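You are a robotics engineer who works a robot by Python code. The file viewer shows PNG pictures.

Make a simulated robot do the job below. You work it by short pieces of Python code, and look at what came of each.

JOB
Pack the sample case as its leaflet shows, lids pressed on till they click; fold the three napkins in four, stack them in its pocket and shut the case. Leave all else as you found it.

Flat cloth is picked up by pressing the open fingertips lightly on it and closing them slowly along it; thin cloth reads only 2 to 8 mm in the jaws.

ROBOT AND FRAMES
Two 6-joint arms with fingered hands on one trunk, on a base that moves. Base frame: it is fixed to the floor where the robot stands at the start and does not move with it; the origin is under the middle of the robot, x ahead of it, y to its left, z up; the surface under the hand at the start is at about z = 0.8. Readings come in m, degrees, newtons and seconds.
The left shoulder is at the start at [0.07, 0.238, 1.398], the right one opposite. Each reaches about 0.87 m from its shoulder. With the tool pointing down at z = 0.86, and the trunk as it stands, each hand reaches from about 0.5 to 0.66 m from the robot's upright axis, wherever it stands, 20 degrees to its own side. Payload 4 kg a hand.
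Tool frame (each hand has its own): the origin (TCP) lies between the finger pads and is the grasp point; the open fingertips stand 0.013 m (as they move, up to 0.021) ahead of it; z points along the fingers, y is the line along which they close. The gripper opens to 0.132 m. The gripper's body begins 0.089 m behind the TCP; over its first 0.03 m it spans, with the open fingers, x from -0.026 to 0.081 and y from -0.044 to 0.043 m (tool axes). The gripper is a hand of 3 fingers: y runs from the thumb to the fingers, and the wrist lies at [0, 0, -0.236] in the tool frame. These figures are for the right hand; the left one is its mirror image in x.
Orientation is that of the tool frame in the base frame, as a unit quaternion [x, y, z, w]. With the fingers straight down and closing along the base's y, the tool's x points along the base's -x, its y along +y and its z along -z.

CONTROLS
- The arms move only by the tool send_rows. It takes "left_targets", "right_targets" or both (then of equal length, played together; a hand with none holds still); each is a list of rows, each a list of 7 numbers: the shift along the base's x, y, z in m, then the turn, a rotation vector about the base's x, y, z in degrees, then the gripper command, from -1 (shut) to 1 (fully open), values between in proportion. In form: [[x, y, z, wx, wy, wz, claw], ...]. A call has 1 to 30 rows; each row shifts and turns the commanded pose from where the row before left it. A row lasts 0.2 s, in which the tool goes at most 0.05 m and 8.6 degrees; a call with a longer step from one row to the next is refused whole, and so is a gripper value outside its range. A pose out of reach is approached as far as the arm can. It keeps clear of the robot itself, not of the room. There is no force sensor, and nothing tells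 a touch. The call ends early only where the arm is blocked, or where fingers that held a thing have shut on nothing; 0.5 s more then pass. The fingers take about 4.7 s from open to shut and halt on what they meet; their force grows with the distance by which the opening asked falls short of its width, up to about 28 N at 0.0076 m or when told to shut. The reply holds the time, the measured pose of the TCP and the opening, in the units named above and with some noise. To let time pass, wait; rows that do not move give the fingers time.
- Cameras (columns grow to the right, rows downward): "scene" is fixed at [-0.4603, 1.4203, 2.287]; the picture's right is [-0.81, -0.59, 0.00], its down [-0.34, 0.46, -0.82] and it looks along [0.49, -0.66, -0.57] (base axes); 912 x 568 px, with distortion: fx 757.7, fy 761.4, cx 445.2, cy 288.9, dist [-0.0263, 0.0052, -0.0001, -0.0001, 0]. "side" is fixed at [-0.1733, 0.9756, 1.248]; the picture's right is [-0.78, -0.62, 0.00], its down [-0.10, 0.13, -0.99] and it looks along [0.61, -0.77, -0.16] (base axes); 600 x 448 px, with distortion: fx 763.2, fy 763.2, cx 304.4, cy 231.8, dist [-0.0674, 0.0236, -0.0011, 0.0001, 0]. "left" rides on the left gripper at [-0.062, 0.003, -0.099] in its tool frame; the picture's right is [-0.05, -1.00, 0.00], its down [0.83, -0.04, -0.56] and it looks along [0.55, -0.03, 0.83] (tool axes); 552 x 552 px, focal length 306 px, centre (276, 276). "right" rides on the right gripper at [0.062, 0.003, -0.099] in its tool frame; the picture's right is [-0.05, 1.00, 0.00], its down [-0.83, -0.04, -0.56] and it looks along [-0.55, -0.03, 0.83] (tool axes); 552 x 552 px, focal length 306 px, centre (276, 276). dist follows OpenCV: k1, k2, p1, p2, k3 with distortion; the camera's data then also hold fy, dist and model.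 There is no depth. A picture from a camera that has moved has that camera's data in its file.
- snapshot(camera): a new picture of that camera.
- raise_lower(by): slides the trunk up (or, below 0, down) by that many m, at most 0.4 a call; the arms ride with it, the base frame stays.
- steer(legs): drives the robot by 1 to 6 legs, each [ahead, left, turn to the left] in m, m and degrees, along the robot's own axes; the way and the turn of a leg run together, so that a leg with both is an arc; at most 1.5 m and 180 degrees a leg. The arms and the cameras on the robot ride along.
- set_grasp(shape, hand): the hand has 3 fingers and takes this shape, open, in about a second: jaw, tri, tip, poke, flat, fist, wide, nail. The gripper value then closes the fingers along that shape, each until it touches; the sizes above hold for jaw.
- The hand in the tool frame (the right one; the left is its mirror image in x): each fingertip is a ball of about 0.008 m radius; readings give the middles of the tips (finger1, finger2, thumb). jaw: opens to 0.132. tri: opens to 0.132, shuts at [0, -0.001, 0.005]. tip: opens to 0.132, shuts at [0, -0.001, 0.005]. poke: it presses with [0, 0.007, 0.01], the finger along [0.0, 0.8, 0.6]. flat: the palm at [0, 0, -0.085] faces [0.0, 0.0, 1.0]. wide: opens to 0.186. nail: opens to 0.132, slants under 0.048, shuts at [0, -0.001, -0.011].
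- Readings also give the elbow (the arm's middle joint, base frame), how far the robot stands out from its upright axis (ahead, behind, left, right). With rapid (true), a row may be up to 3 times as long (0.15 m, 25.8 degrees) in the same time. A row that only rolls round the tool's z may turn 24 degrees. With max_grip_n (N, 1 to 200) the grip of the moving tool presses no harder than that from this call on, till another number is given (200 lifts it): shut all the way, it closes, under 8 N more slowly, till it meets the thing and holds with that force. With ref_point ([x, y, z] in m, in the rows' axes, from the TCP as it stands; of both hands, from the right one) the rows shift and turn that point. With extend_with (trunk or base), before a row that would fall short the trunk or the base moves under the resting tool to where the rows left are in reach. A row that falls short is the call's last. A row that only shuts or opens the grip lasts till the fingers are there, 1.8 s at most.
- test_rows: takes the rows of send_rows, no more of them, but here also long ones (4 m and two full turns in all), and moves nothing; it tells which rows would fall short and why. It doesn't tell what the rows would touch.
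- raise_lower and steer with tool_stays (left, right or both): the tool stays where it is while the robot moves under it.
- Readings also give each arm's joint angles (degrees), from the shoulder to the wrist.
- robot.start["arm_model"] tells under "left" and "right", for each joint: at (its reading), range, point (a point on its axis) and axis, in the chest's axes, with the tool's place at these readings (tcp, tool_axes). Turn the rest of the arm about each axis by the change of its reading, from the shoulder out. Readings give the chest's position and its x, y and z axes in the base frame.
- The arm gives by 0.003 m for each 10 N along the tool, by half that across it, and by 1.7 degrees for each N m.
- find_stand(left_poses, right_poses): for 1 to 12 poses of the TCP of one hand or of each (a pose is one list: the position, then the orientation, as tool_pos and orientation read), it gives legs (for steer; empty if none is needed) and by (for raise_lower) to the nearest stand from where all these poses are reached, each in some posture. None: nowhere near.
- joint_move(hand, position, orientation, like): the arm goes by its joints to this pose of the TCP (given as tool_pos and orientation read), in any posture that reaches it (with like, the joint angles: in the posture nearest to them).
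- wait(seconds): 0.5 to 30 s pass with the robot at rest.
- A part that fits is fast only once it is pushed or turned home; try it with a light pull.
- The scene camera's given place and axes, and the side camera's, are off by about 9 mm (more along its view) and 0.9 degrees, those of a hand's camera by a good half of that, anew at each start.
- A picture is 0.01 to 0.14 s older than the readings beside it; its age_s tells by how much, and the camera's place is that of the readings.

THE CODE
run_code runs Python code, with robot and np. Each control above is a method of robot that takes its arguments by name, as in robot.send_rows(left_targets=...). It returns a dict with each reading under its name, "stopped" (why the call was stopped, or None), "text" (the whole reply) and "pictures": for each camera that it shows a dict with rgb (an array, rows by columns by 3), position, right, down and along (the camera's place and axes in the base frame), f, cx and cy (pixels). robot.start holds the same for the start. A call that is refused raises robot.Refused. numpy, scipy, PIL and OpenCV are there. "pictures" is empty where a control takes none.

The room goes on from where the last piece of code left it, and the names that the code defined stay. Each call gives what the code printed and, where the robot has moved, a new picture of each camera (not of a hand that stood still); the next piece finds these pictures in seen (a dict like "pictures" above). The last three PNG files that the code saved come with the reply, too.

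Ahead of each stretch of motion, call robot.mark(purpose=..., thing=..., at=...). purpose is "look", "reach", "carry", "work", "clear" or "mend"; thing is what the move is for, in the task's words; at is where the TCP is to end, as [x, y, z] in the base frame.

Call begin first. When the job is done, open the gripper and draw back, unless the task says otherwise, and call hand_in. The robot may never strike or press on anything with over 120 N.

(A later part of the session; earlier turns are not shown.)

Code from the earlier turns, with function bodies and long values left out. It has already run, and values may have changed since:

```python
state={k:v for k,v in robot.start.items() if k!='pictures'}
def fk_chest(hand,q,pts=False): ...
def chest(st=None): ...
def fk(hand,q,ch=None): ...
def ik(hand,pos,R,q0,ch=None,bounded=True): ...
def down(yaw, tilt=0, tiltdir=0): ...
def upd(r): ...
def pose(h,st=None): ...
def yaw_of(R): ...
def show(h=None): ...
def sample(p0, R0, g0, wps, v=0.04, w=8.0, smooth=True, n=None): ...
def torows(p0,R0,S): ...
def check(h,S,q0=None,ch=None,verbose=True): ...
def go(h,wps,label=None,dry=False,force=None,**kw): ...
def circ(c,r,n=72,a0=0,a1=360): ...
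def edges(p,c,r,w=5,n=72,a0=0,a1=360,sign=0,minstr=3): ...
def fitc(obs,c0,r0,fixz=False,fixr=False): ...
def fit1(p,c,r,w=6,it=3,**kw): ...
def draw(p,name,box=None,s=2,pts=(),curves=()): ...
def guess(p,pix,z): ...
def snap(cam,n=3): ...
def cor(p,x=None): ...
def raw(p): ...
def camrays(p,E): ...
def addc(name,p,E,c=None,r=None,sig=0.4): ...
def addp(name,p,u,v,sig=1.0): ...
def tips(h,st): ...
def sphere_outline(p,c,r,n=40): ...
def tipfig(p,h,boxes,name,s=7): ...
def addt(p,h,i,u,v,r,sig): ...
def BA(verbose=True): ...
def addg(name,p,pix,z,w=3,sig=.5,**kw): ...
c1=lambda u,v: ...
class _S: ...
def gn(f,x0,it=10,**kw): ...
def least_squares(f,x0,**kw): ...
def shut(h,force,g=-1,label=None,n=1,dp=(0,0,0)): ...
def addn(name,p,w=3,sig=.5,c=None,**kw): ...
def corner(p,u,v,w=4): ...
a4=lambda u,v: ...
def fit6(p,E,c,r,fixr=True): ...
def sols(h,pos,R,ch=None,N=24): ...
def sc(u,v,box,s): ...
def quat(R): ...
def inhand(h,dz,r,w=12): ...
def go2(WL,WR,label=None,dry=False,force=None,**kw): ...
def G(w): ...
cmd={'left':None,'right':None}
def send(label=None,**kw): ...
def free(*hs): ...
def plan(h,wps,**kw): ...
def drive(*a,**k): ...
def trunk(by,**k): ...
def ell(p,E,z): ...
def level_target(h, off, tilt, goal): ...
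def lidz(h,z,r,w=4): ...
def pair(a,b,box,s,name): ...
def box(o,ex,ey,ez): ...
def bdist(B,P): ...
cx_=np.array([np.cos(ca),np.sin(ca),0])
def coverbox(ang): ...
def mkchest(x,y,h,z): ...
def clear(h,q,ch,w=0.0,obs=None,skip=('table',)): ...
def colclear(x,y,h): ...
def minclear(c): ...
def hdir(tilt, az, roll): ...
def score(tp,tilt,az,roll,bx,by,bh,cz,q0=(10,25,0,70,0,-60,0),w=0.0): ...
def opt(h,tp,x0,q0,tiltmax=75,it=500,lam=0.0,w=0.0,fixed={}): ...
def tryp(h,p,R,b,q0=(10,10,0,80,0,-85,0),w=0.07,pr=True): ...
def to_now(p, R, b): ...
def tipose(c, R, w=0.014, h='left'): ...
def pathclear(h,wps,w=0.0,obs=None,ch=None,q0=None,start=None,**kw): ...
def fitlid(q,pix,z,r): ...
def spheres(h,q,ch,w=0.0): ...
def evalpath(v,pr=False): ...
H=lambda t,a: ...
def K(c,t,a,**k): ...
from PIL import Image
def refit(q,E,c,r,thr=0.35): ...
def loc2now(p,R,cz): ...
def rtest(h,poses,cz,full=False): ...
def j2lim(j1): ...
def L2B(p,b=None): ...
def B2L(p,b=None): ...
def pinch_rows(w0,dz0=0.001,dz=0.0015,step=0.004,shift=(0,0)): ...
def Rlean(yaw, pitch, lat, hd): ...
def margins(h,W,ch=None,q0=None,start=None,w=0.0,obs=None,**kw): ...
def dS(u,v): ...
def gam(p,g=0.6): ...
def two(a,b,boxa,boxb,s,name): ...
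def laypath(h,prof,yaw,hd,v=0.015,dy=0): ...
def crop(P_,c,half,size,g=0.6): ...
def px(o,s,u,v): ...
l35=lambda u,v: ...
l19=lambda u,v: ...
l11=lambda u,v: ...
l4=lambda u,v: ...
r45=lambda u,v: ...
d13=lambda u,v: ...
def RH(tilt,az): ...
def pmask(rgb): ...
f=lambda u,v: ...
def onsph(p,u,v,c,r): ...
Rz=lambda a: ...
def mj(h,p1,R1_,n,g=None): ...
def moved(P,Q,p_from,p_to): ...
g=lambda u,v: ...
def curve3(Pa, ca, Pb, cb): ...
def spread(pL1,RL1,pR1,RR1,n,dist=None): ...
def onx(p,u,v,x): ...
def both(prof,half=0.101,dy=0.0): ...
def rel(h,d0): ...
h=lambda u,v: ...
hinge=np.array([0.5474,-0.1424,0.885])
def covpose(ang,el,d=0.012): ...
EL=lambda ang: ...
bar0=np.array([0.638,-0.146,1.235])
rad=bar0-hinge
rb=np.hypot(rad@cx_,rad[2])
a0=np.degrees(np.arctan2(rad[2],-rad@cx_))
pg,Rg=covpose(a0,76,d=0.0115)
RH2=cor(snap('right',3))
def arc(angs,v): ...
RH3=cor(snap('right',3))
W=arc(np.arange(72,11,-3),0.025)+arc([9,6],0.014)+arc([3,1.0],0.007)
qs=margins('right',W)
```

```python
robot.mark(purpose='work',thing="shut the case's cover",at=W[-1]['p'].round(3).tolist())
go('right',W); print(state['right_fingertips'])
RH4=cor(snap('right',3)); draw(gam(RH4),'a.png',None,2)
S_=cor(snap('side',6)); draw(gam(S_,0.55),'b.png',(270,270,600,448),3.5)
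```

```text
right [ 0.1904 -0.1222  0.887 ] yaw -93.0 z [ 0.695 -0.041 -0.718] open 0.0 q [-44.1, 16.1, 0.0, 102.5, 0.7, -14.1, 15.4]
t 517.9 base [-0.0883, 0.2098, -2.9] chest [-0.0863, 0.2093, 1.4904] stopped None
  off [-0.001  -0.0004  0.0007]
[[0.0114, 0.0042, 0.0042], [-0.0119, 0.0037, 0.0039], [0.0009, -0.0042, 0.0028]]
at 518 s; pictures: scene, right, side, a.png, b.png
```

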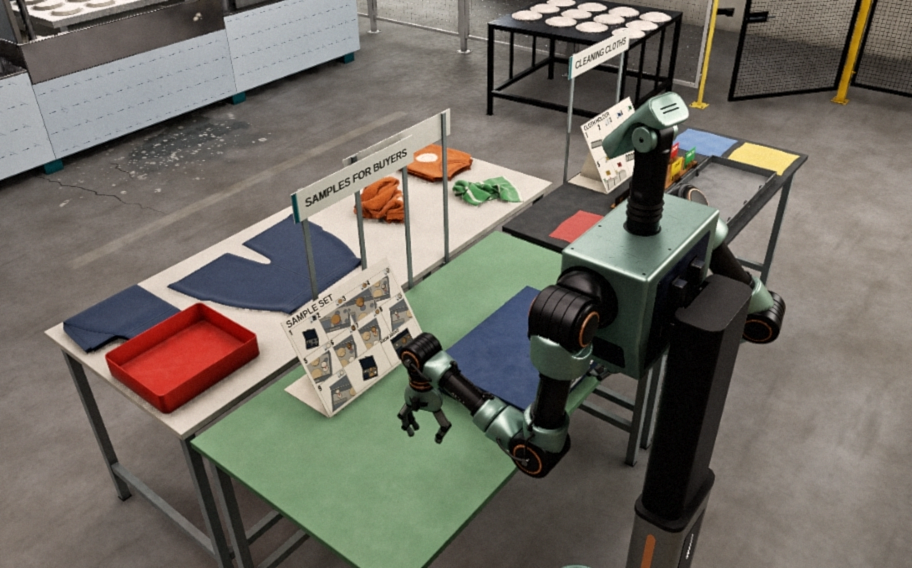

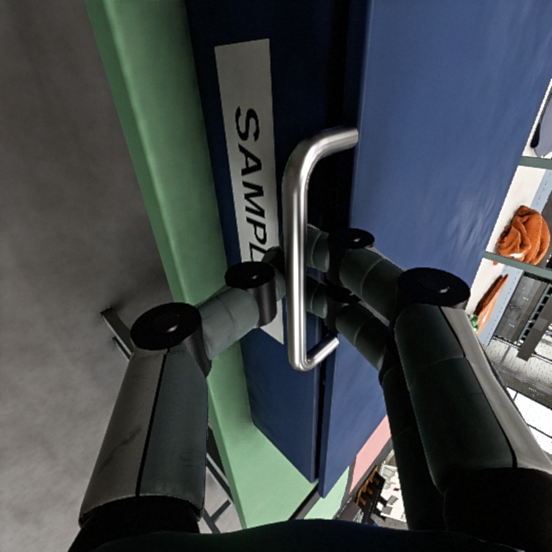

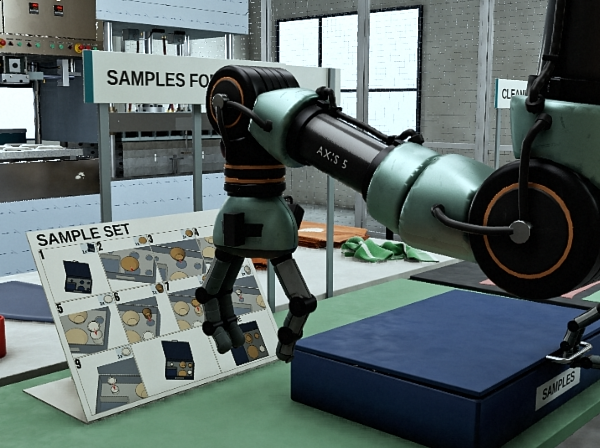

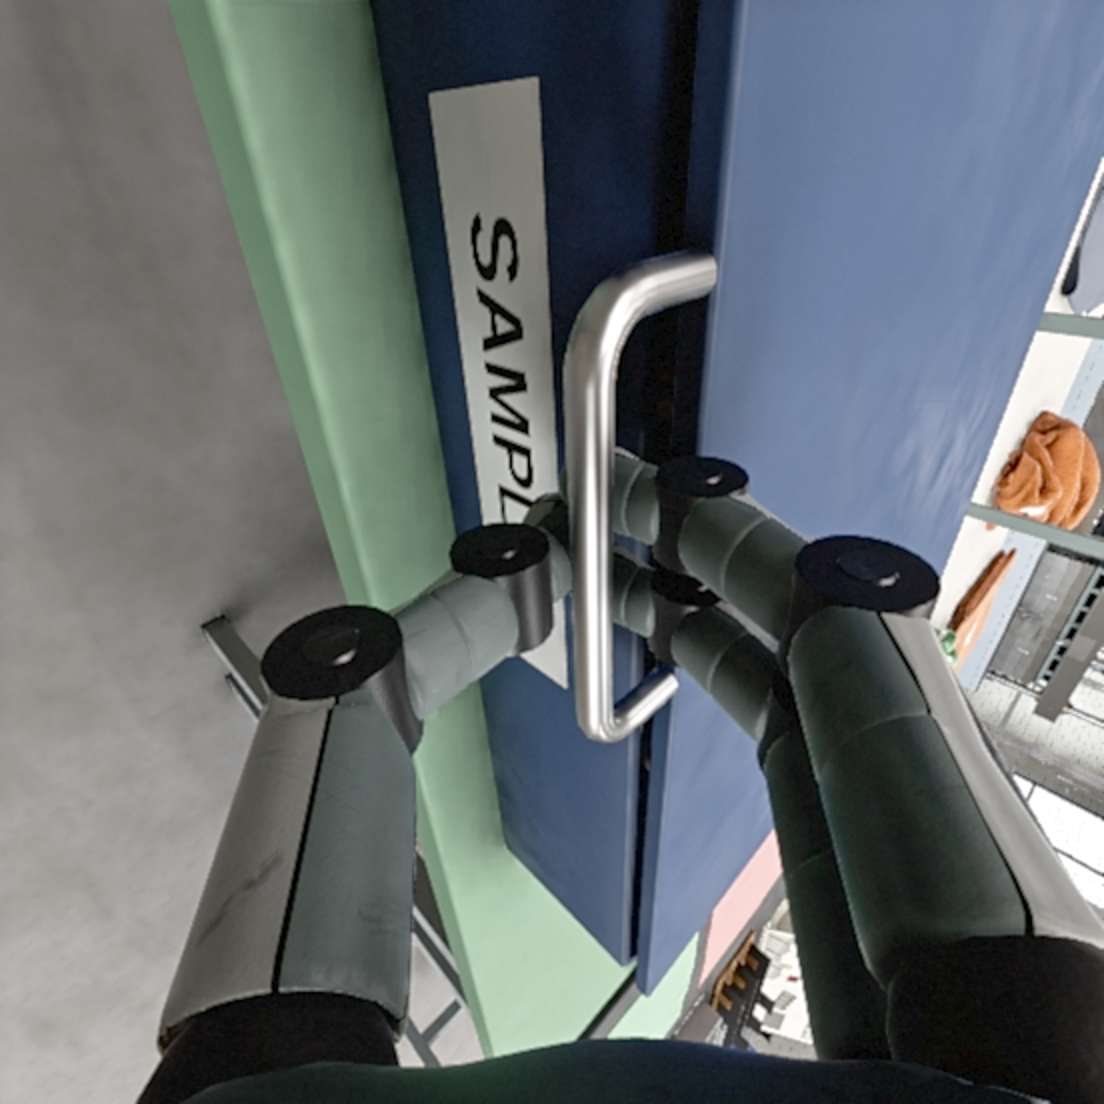

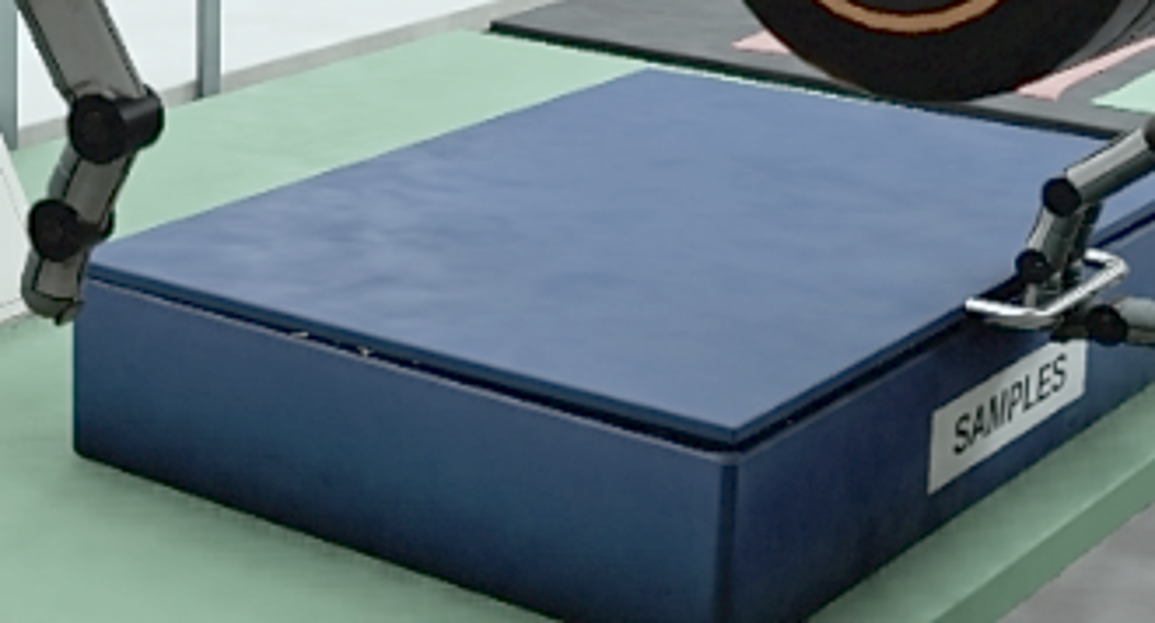

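```python
W=arc([-0.1],0.003)+[dict(n=1)]
robot.mark(purpose='work',thing="shut the case's cover",at=W[0]['p'].round(3).tolist())
go('right',W); print(state['right_fingertips'])
RH5=cor(snap('right',3)); draw(gam(RH5,0.5),'a.png',None,2)
S_=cor(snap('side',6)); draw(gam(S_,0.55),'b.png',(270,270,600,448),3.5)
```

```text
right [ 0.1903 -0.1223  0.881 ] yaw -93.3 z [ 0.709 -0.038 -0.704] open 0.0 q [-43.5, 15.6, 0.0, 100.3, 1.2, -11.5, 14.6]
t 518.9 base [-0.0883, 0.2098, -2.9] chest [-0.0867, 0.2093, 1.4904] stopped None
  off [-0.0011 -0.0005  0.0016]
[[0.0114, 0.0042, 0.0042], [-0.0119, 0.0037, 0.0039], [0.0009, -0.0042, 0.0028]]
at 519 s; pictures: scene, right, side, a.png, b.png
```

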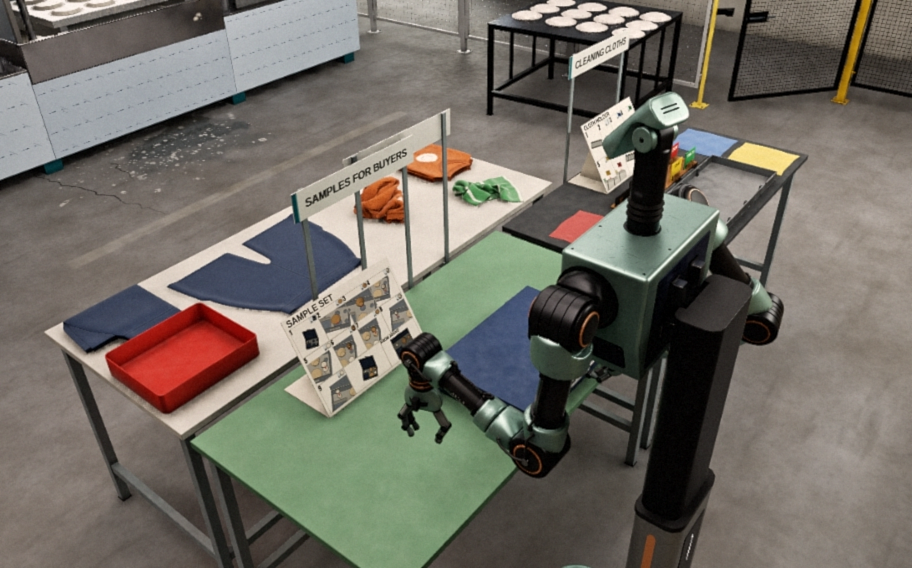

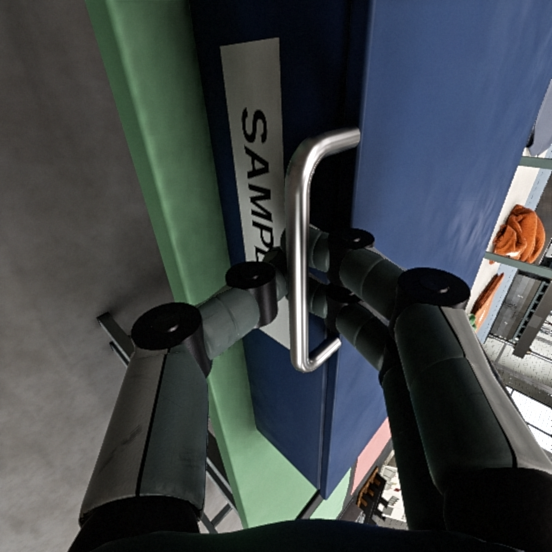

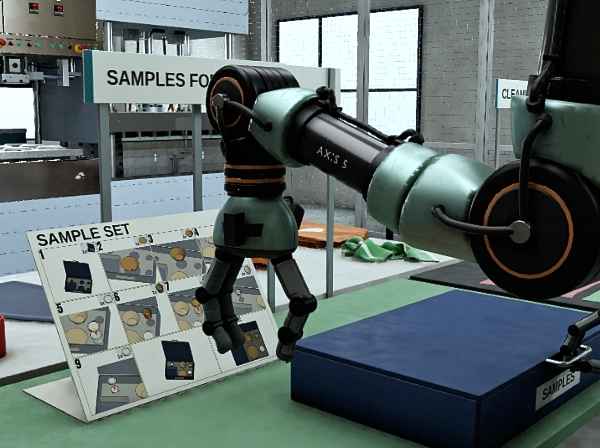

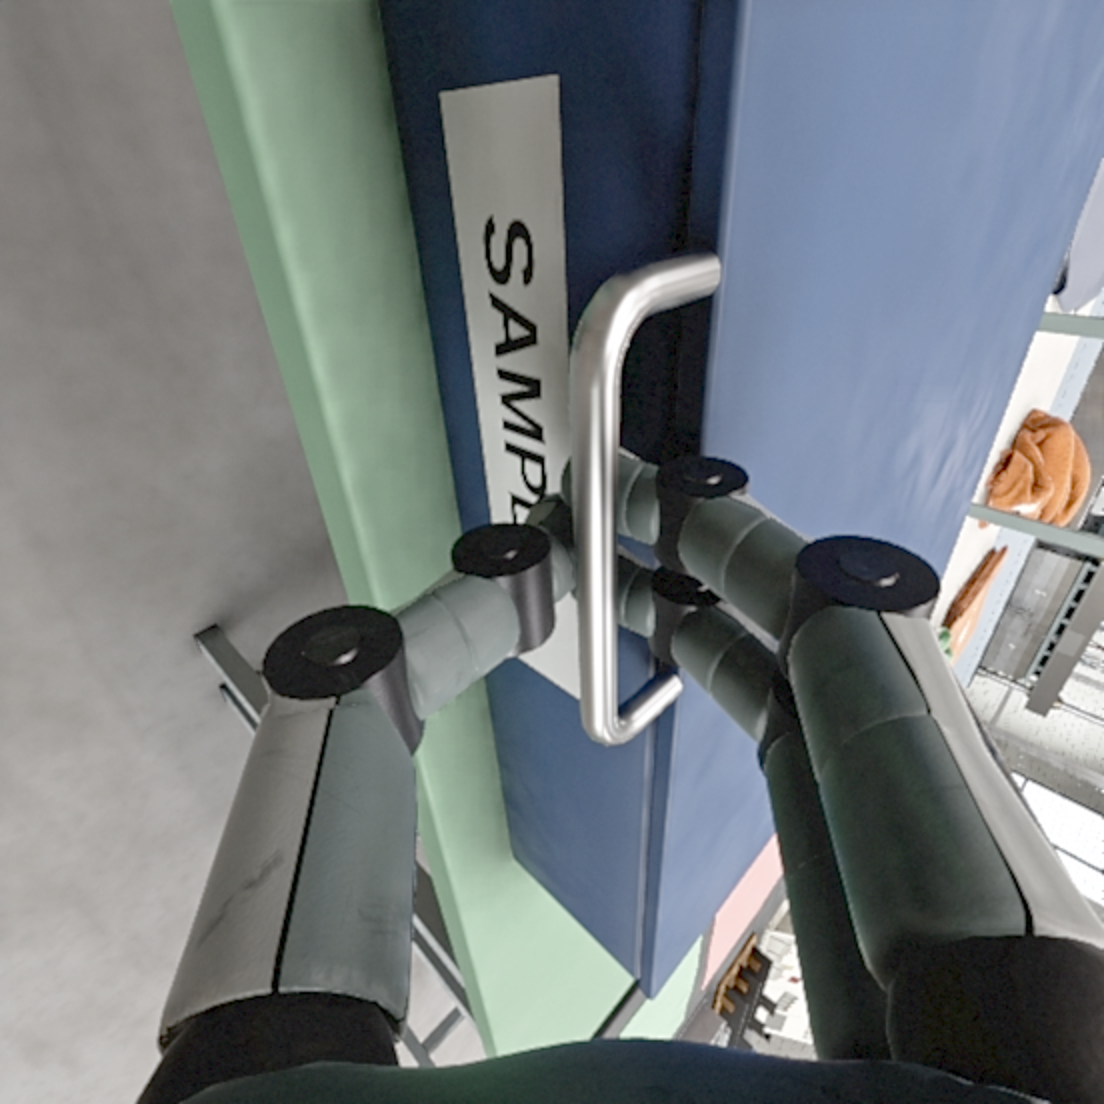

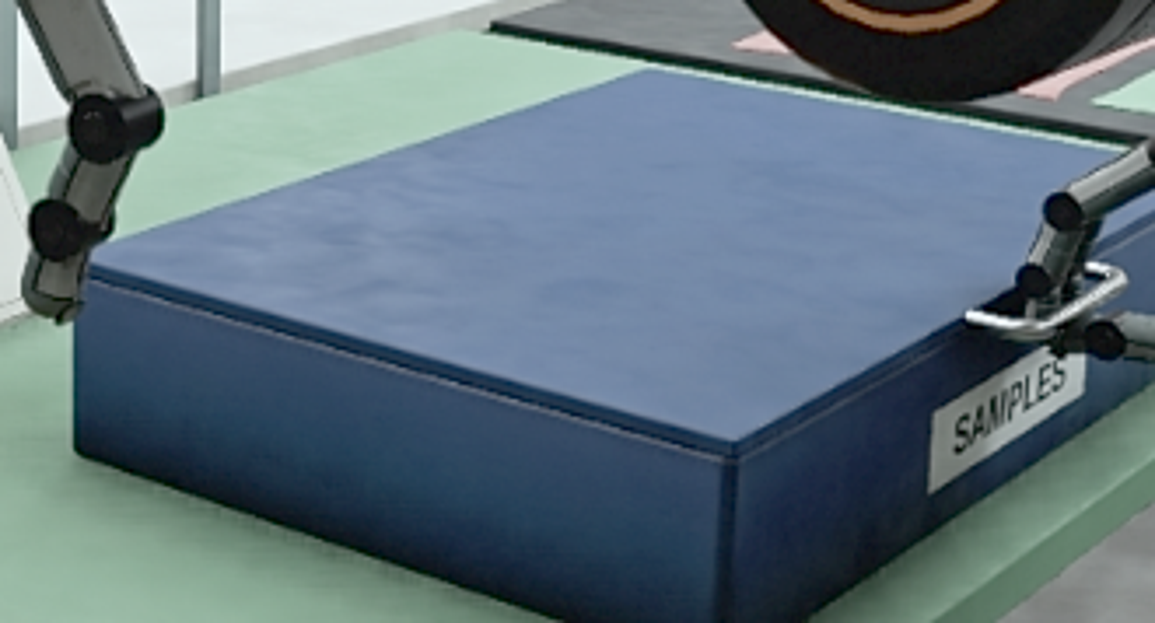

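```python
p,R=cmd['right']; z=R[:,2]; y=R[:,1]
WR=[dict(p=p+y*0.002-z*0.001,n=4,g=G(0.017)),dict(p=p+y*0.002-z*0.028,v=0.008,g=G(0.024)),dict(p=p-z*0.07+[0,0,0.01],v=0.014,g=G(0.045)),dict(p=[0.15,-0.13,1.02],R=covpose(0,55)[1],n=8,g=G(0.09))]
qs=margins('right',WR,w=0.03); print(np.abs(np.diff(qs,axis=0)).max(0).round(),qs[-1].round())
go('right',WR,dry=True)
```

```text
right n 20 err 0.00 j2 margin min 24.4 at 0 j4 min 100 j6 -40.0 j7 13.0 58.0 {'front': (0.001, 36, 0)}
[3. 5. 0. 3. 4. 3. 5.] [-64.  50.   0. 136. -11. -40.  58.]
right n 20 maxerr 0.00 qmin [-64.  15.   0. 100. -17. -40.  13.] qmax [-43.  50.   0. 136.   3. -12.  58.] end [-64.  50.   0. 136. -11. -40.  58.]
every row is in reach
right fingertips at the last pose, as now bent (base frame): [[0.156, -0.119, 1.02], [0.155, -0.143, 1.02], [0.148, -0.131, 1.016]]
at 519 s; pictures: scene, side
```

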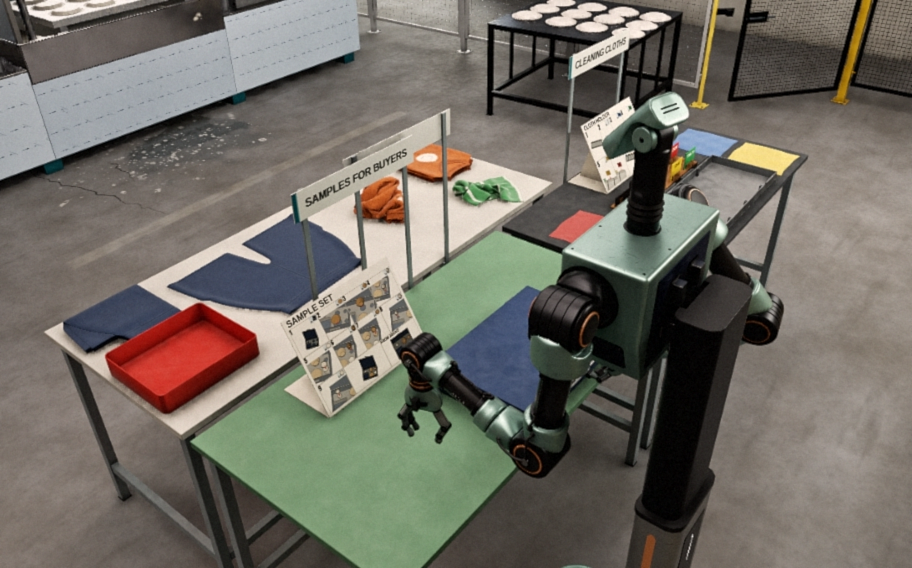

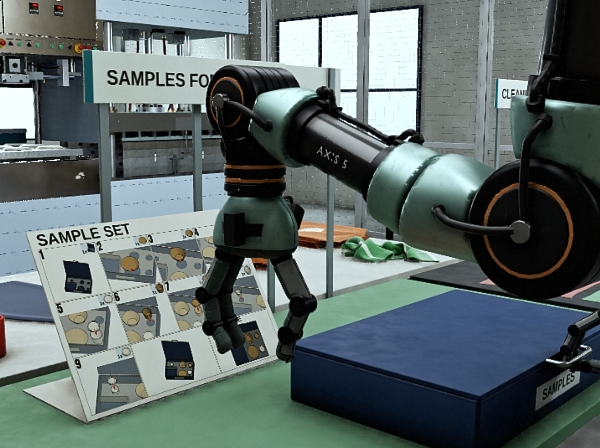

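```python
WR=[dict(p=p+y*0.001-z*0.001,n=4,g=G(0.016)),dict(p=p+y*0.001-z*0.028,v=0.008,g=G(0.022)),dict(p=p-z*0.06+[0,0,0.012],v=0.014,g=G(0.04)),dict(p=[0.17,-0.125,1.02],R=covpose(0,60)[1],n=9,g=1)]
pl,Rl=pose('left'); WL=[dict(p=pl,R=Rl,n=19,g=1)]
margins('right',WR,w=0.02)
robot.mark(purpose='clear',thing="the case's cover handle",at=[0.17,-0.125,1.02])
go2(WL,WR,force=200)
upd(robot.wait(seconds=2)); show()
S_=cor(snap('side',6)); draw(gam(S_,0.55),'b.png',(270,270,600,448),3.5)
C_=snap('scene',4); 
st0=robot.start['pictures']['scene']['rgb']
Image.fromarray(np.vstack([st0,C_['rgb']])).save('a.png')
```

```text
right n 21 err 0.00 j2 margin min 24.3 at 0 j4 min 100 j6 -49.0 j7 13.0 44.0 {'front': (0.001, 36, 0)}
left [0.3255 0.4305 1.0189] yaw -83.4 z [-0.006 -0.    -1.   ] open 0.1319 q [-0.7, 1.3, 0.0, 111.8, 1.5, -111.3, 10.1]
right [ 0.1704 -0.1256  1.0202] yaw -93.0 z [ 0.499 -0.03  -0.866] open 0.1316 q [-56.2, 47.3, 0.0, 136.6, 3.4, -49.4, 45.0]
t 525.5 base [-0.0883, 0.2098, -2.9] chest [-0.0866, 0.2087, 1.4904] stopped None
  off [ 0.0004  0.0011 -0.0005] [ 0.0004 -0.0006  0.0002]
left [0.3256 0.4297 1.0195] yaw -83.4 z [-0.006 -0.    -1.   ] open 0.1319 q [-0.6, 1.1, 0.0, 111.9, 1.3, -111.5, 10.1]
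right [ 0.1702 -0.1255  1.0201] yaw -93.0 z [ 0.499 -0.03  -0.866] open 0.1316 q [-56.3, 47.3, 0.0, 136.6, 3.4, -49.4, 45.0]
t 527.5 base [-0.0883, 0.2098, -2.9] chest [-0.0867, 0.2088, 1.4904] stopped None
at 528 s; pictures: scene, right, left, side, b.png, a.png
```

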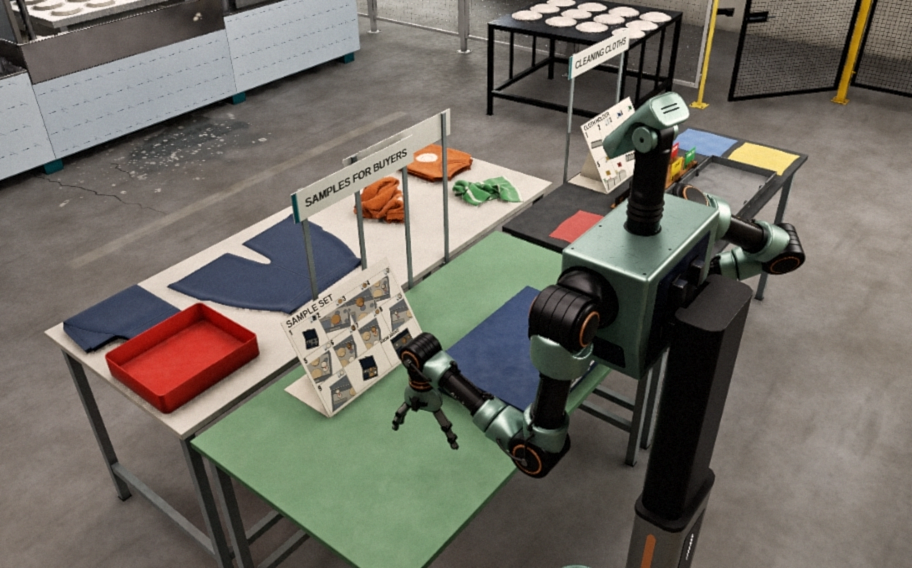

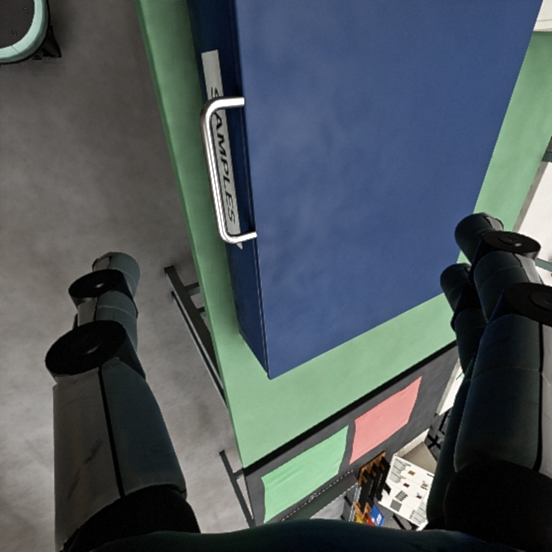

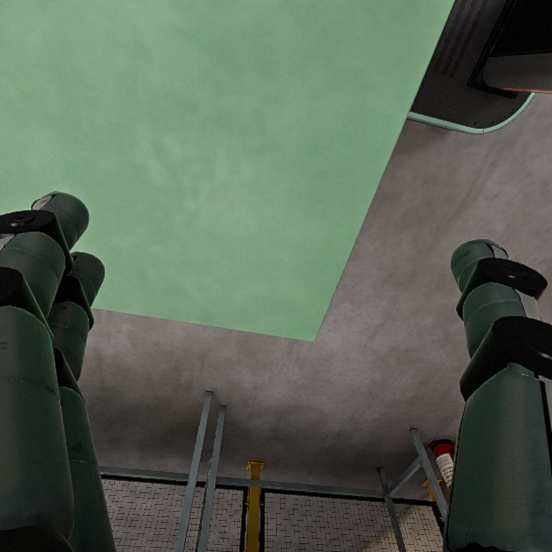

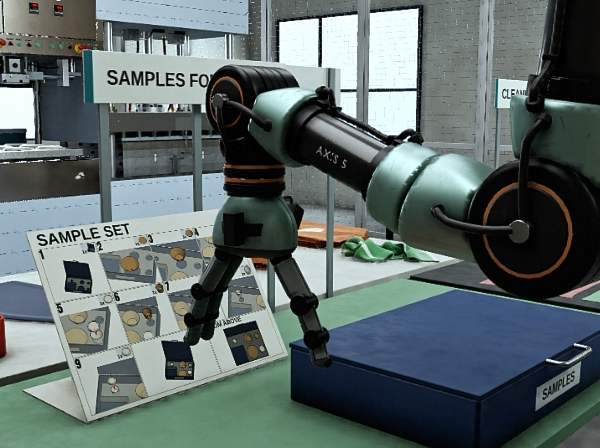

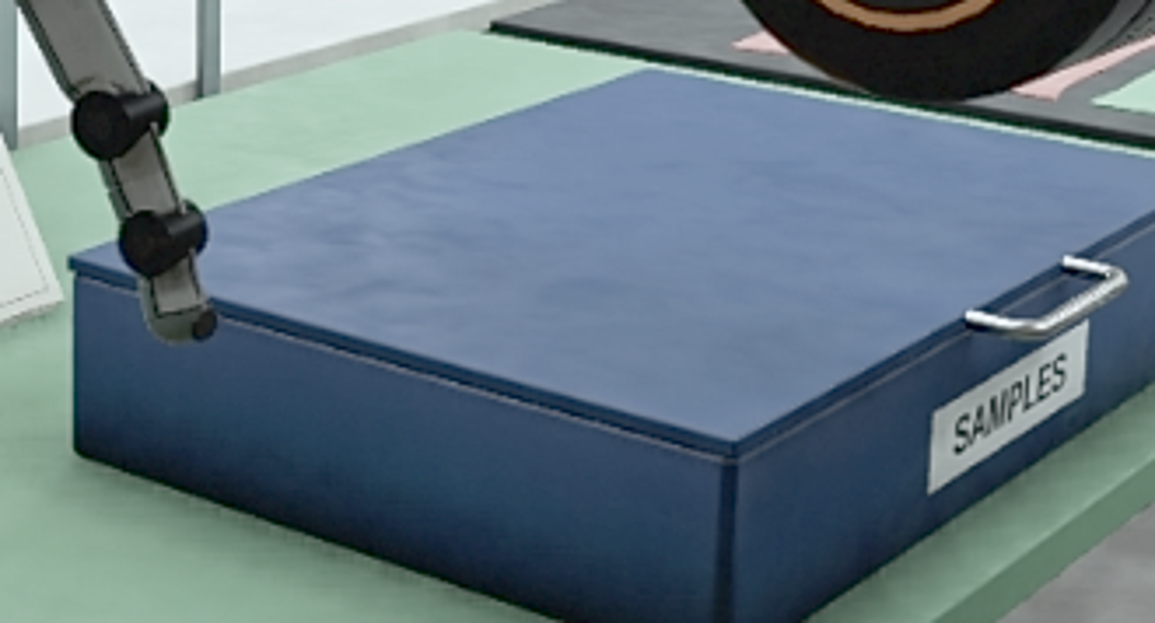

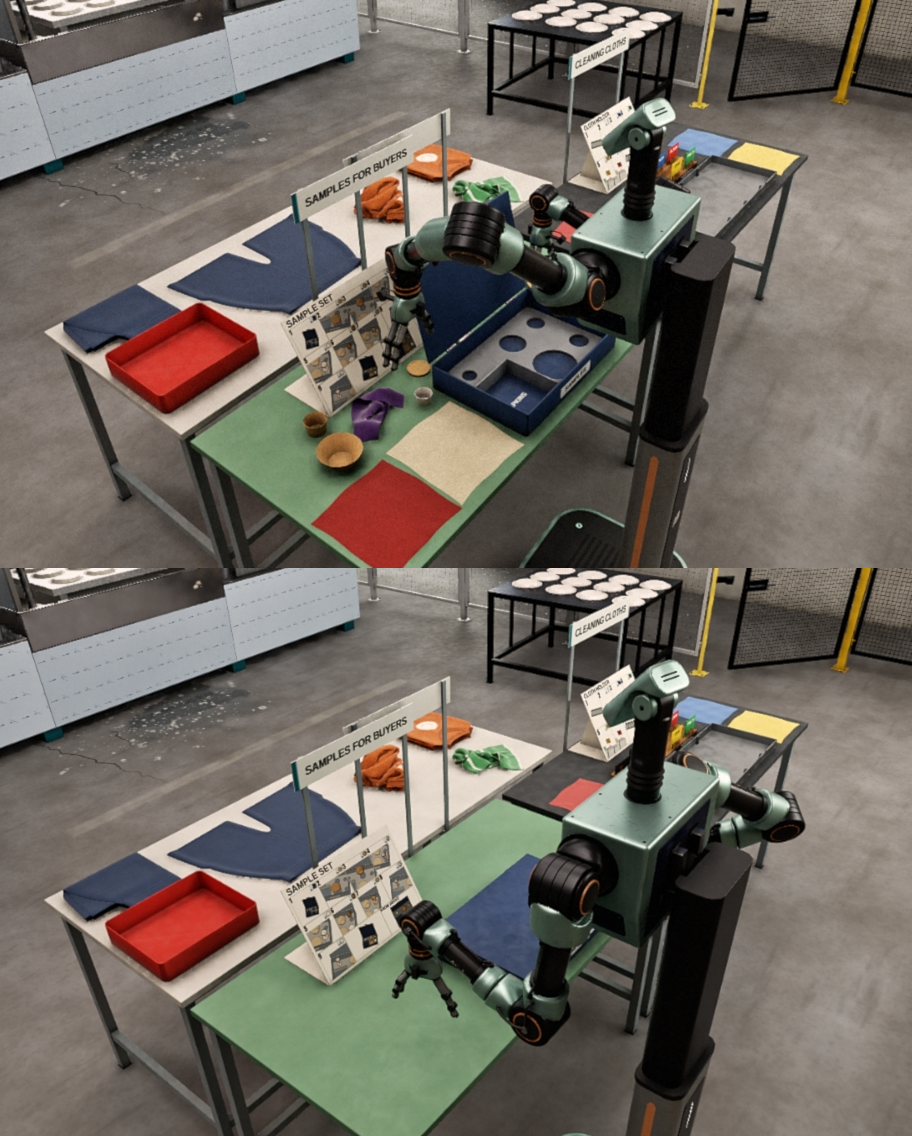

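Request:
hand_in()

```text
Handed in.
```

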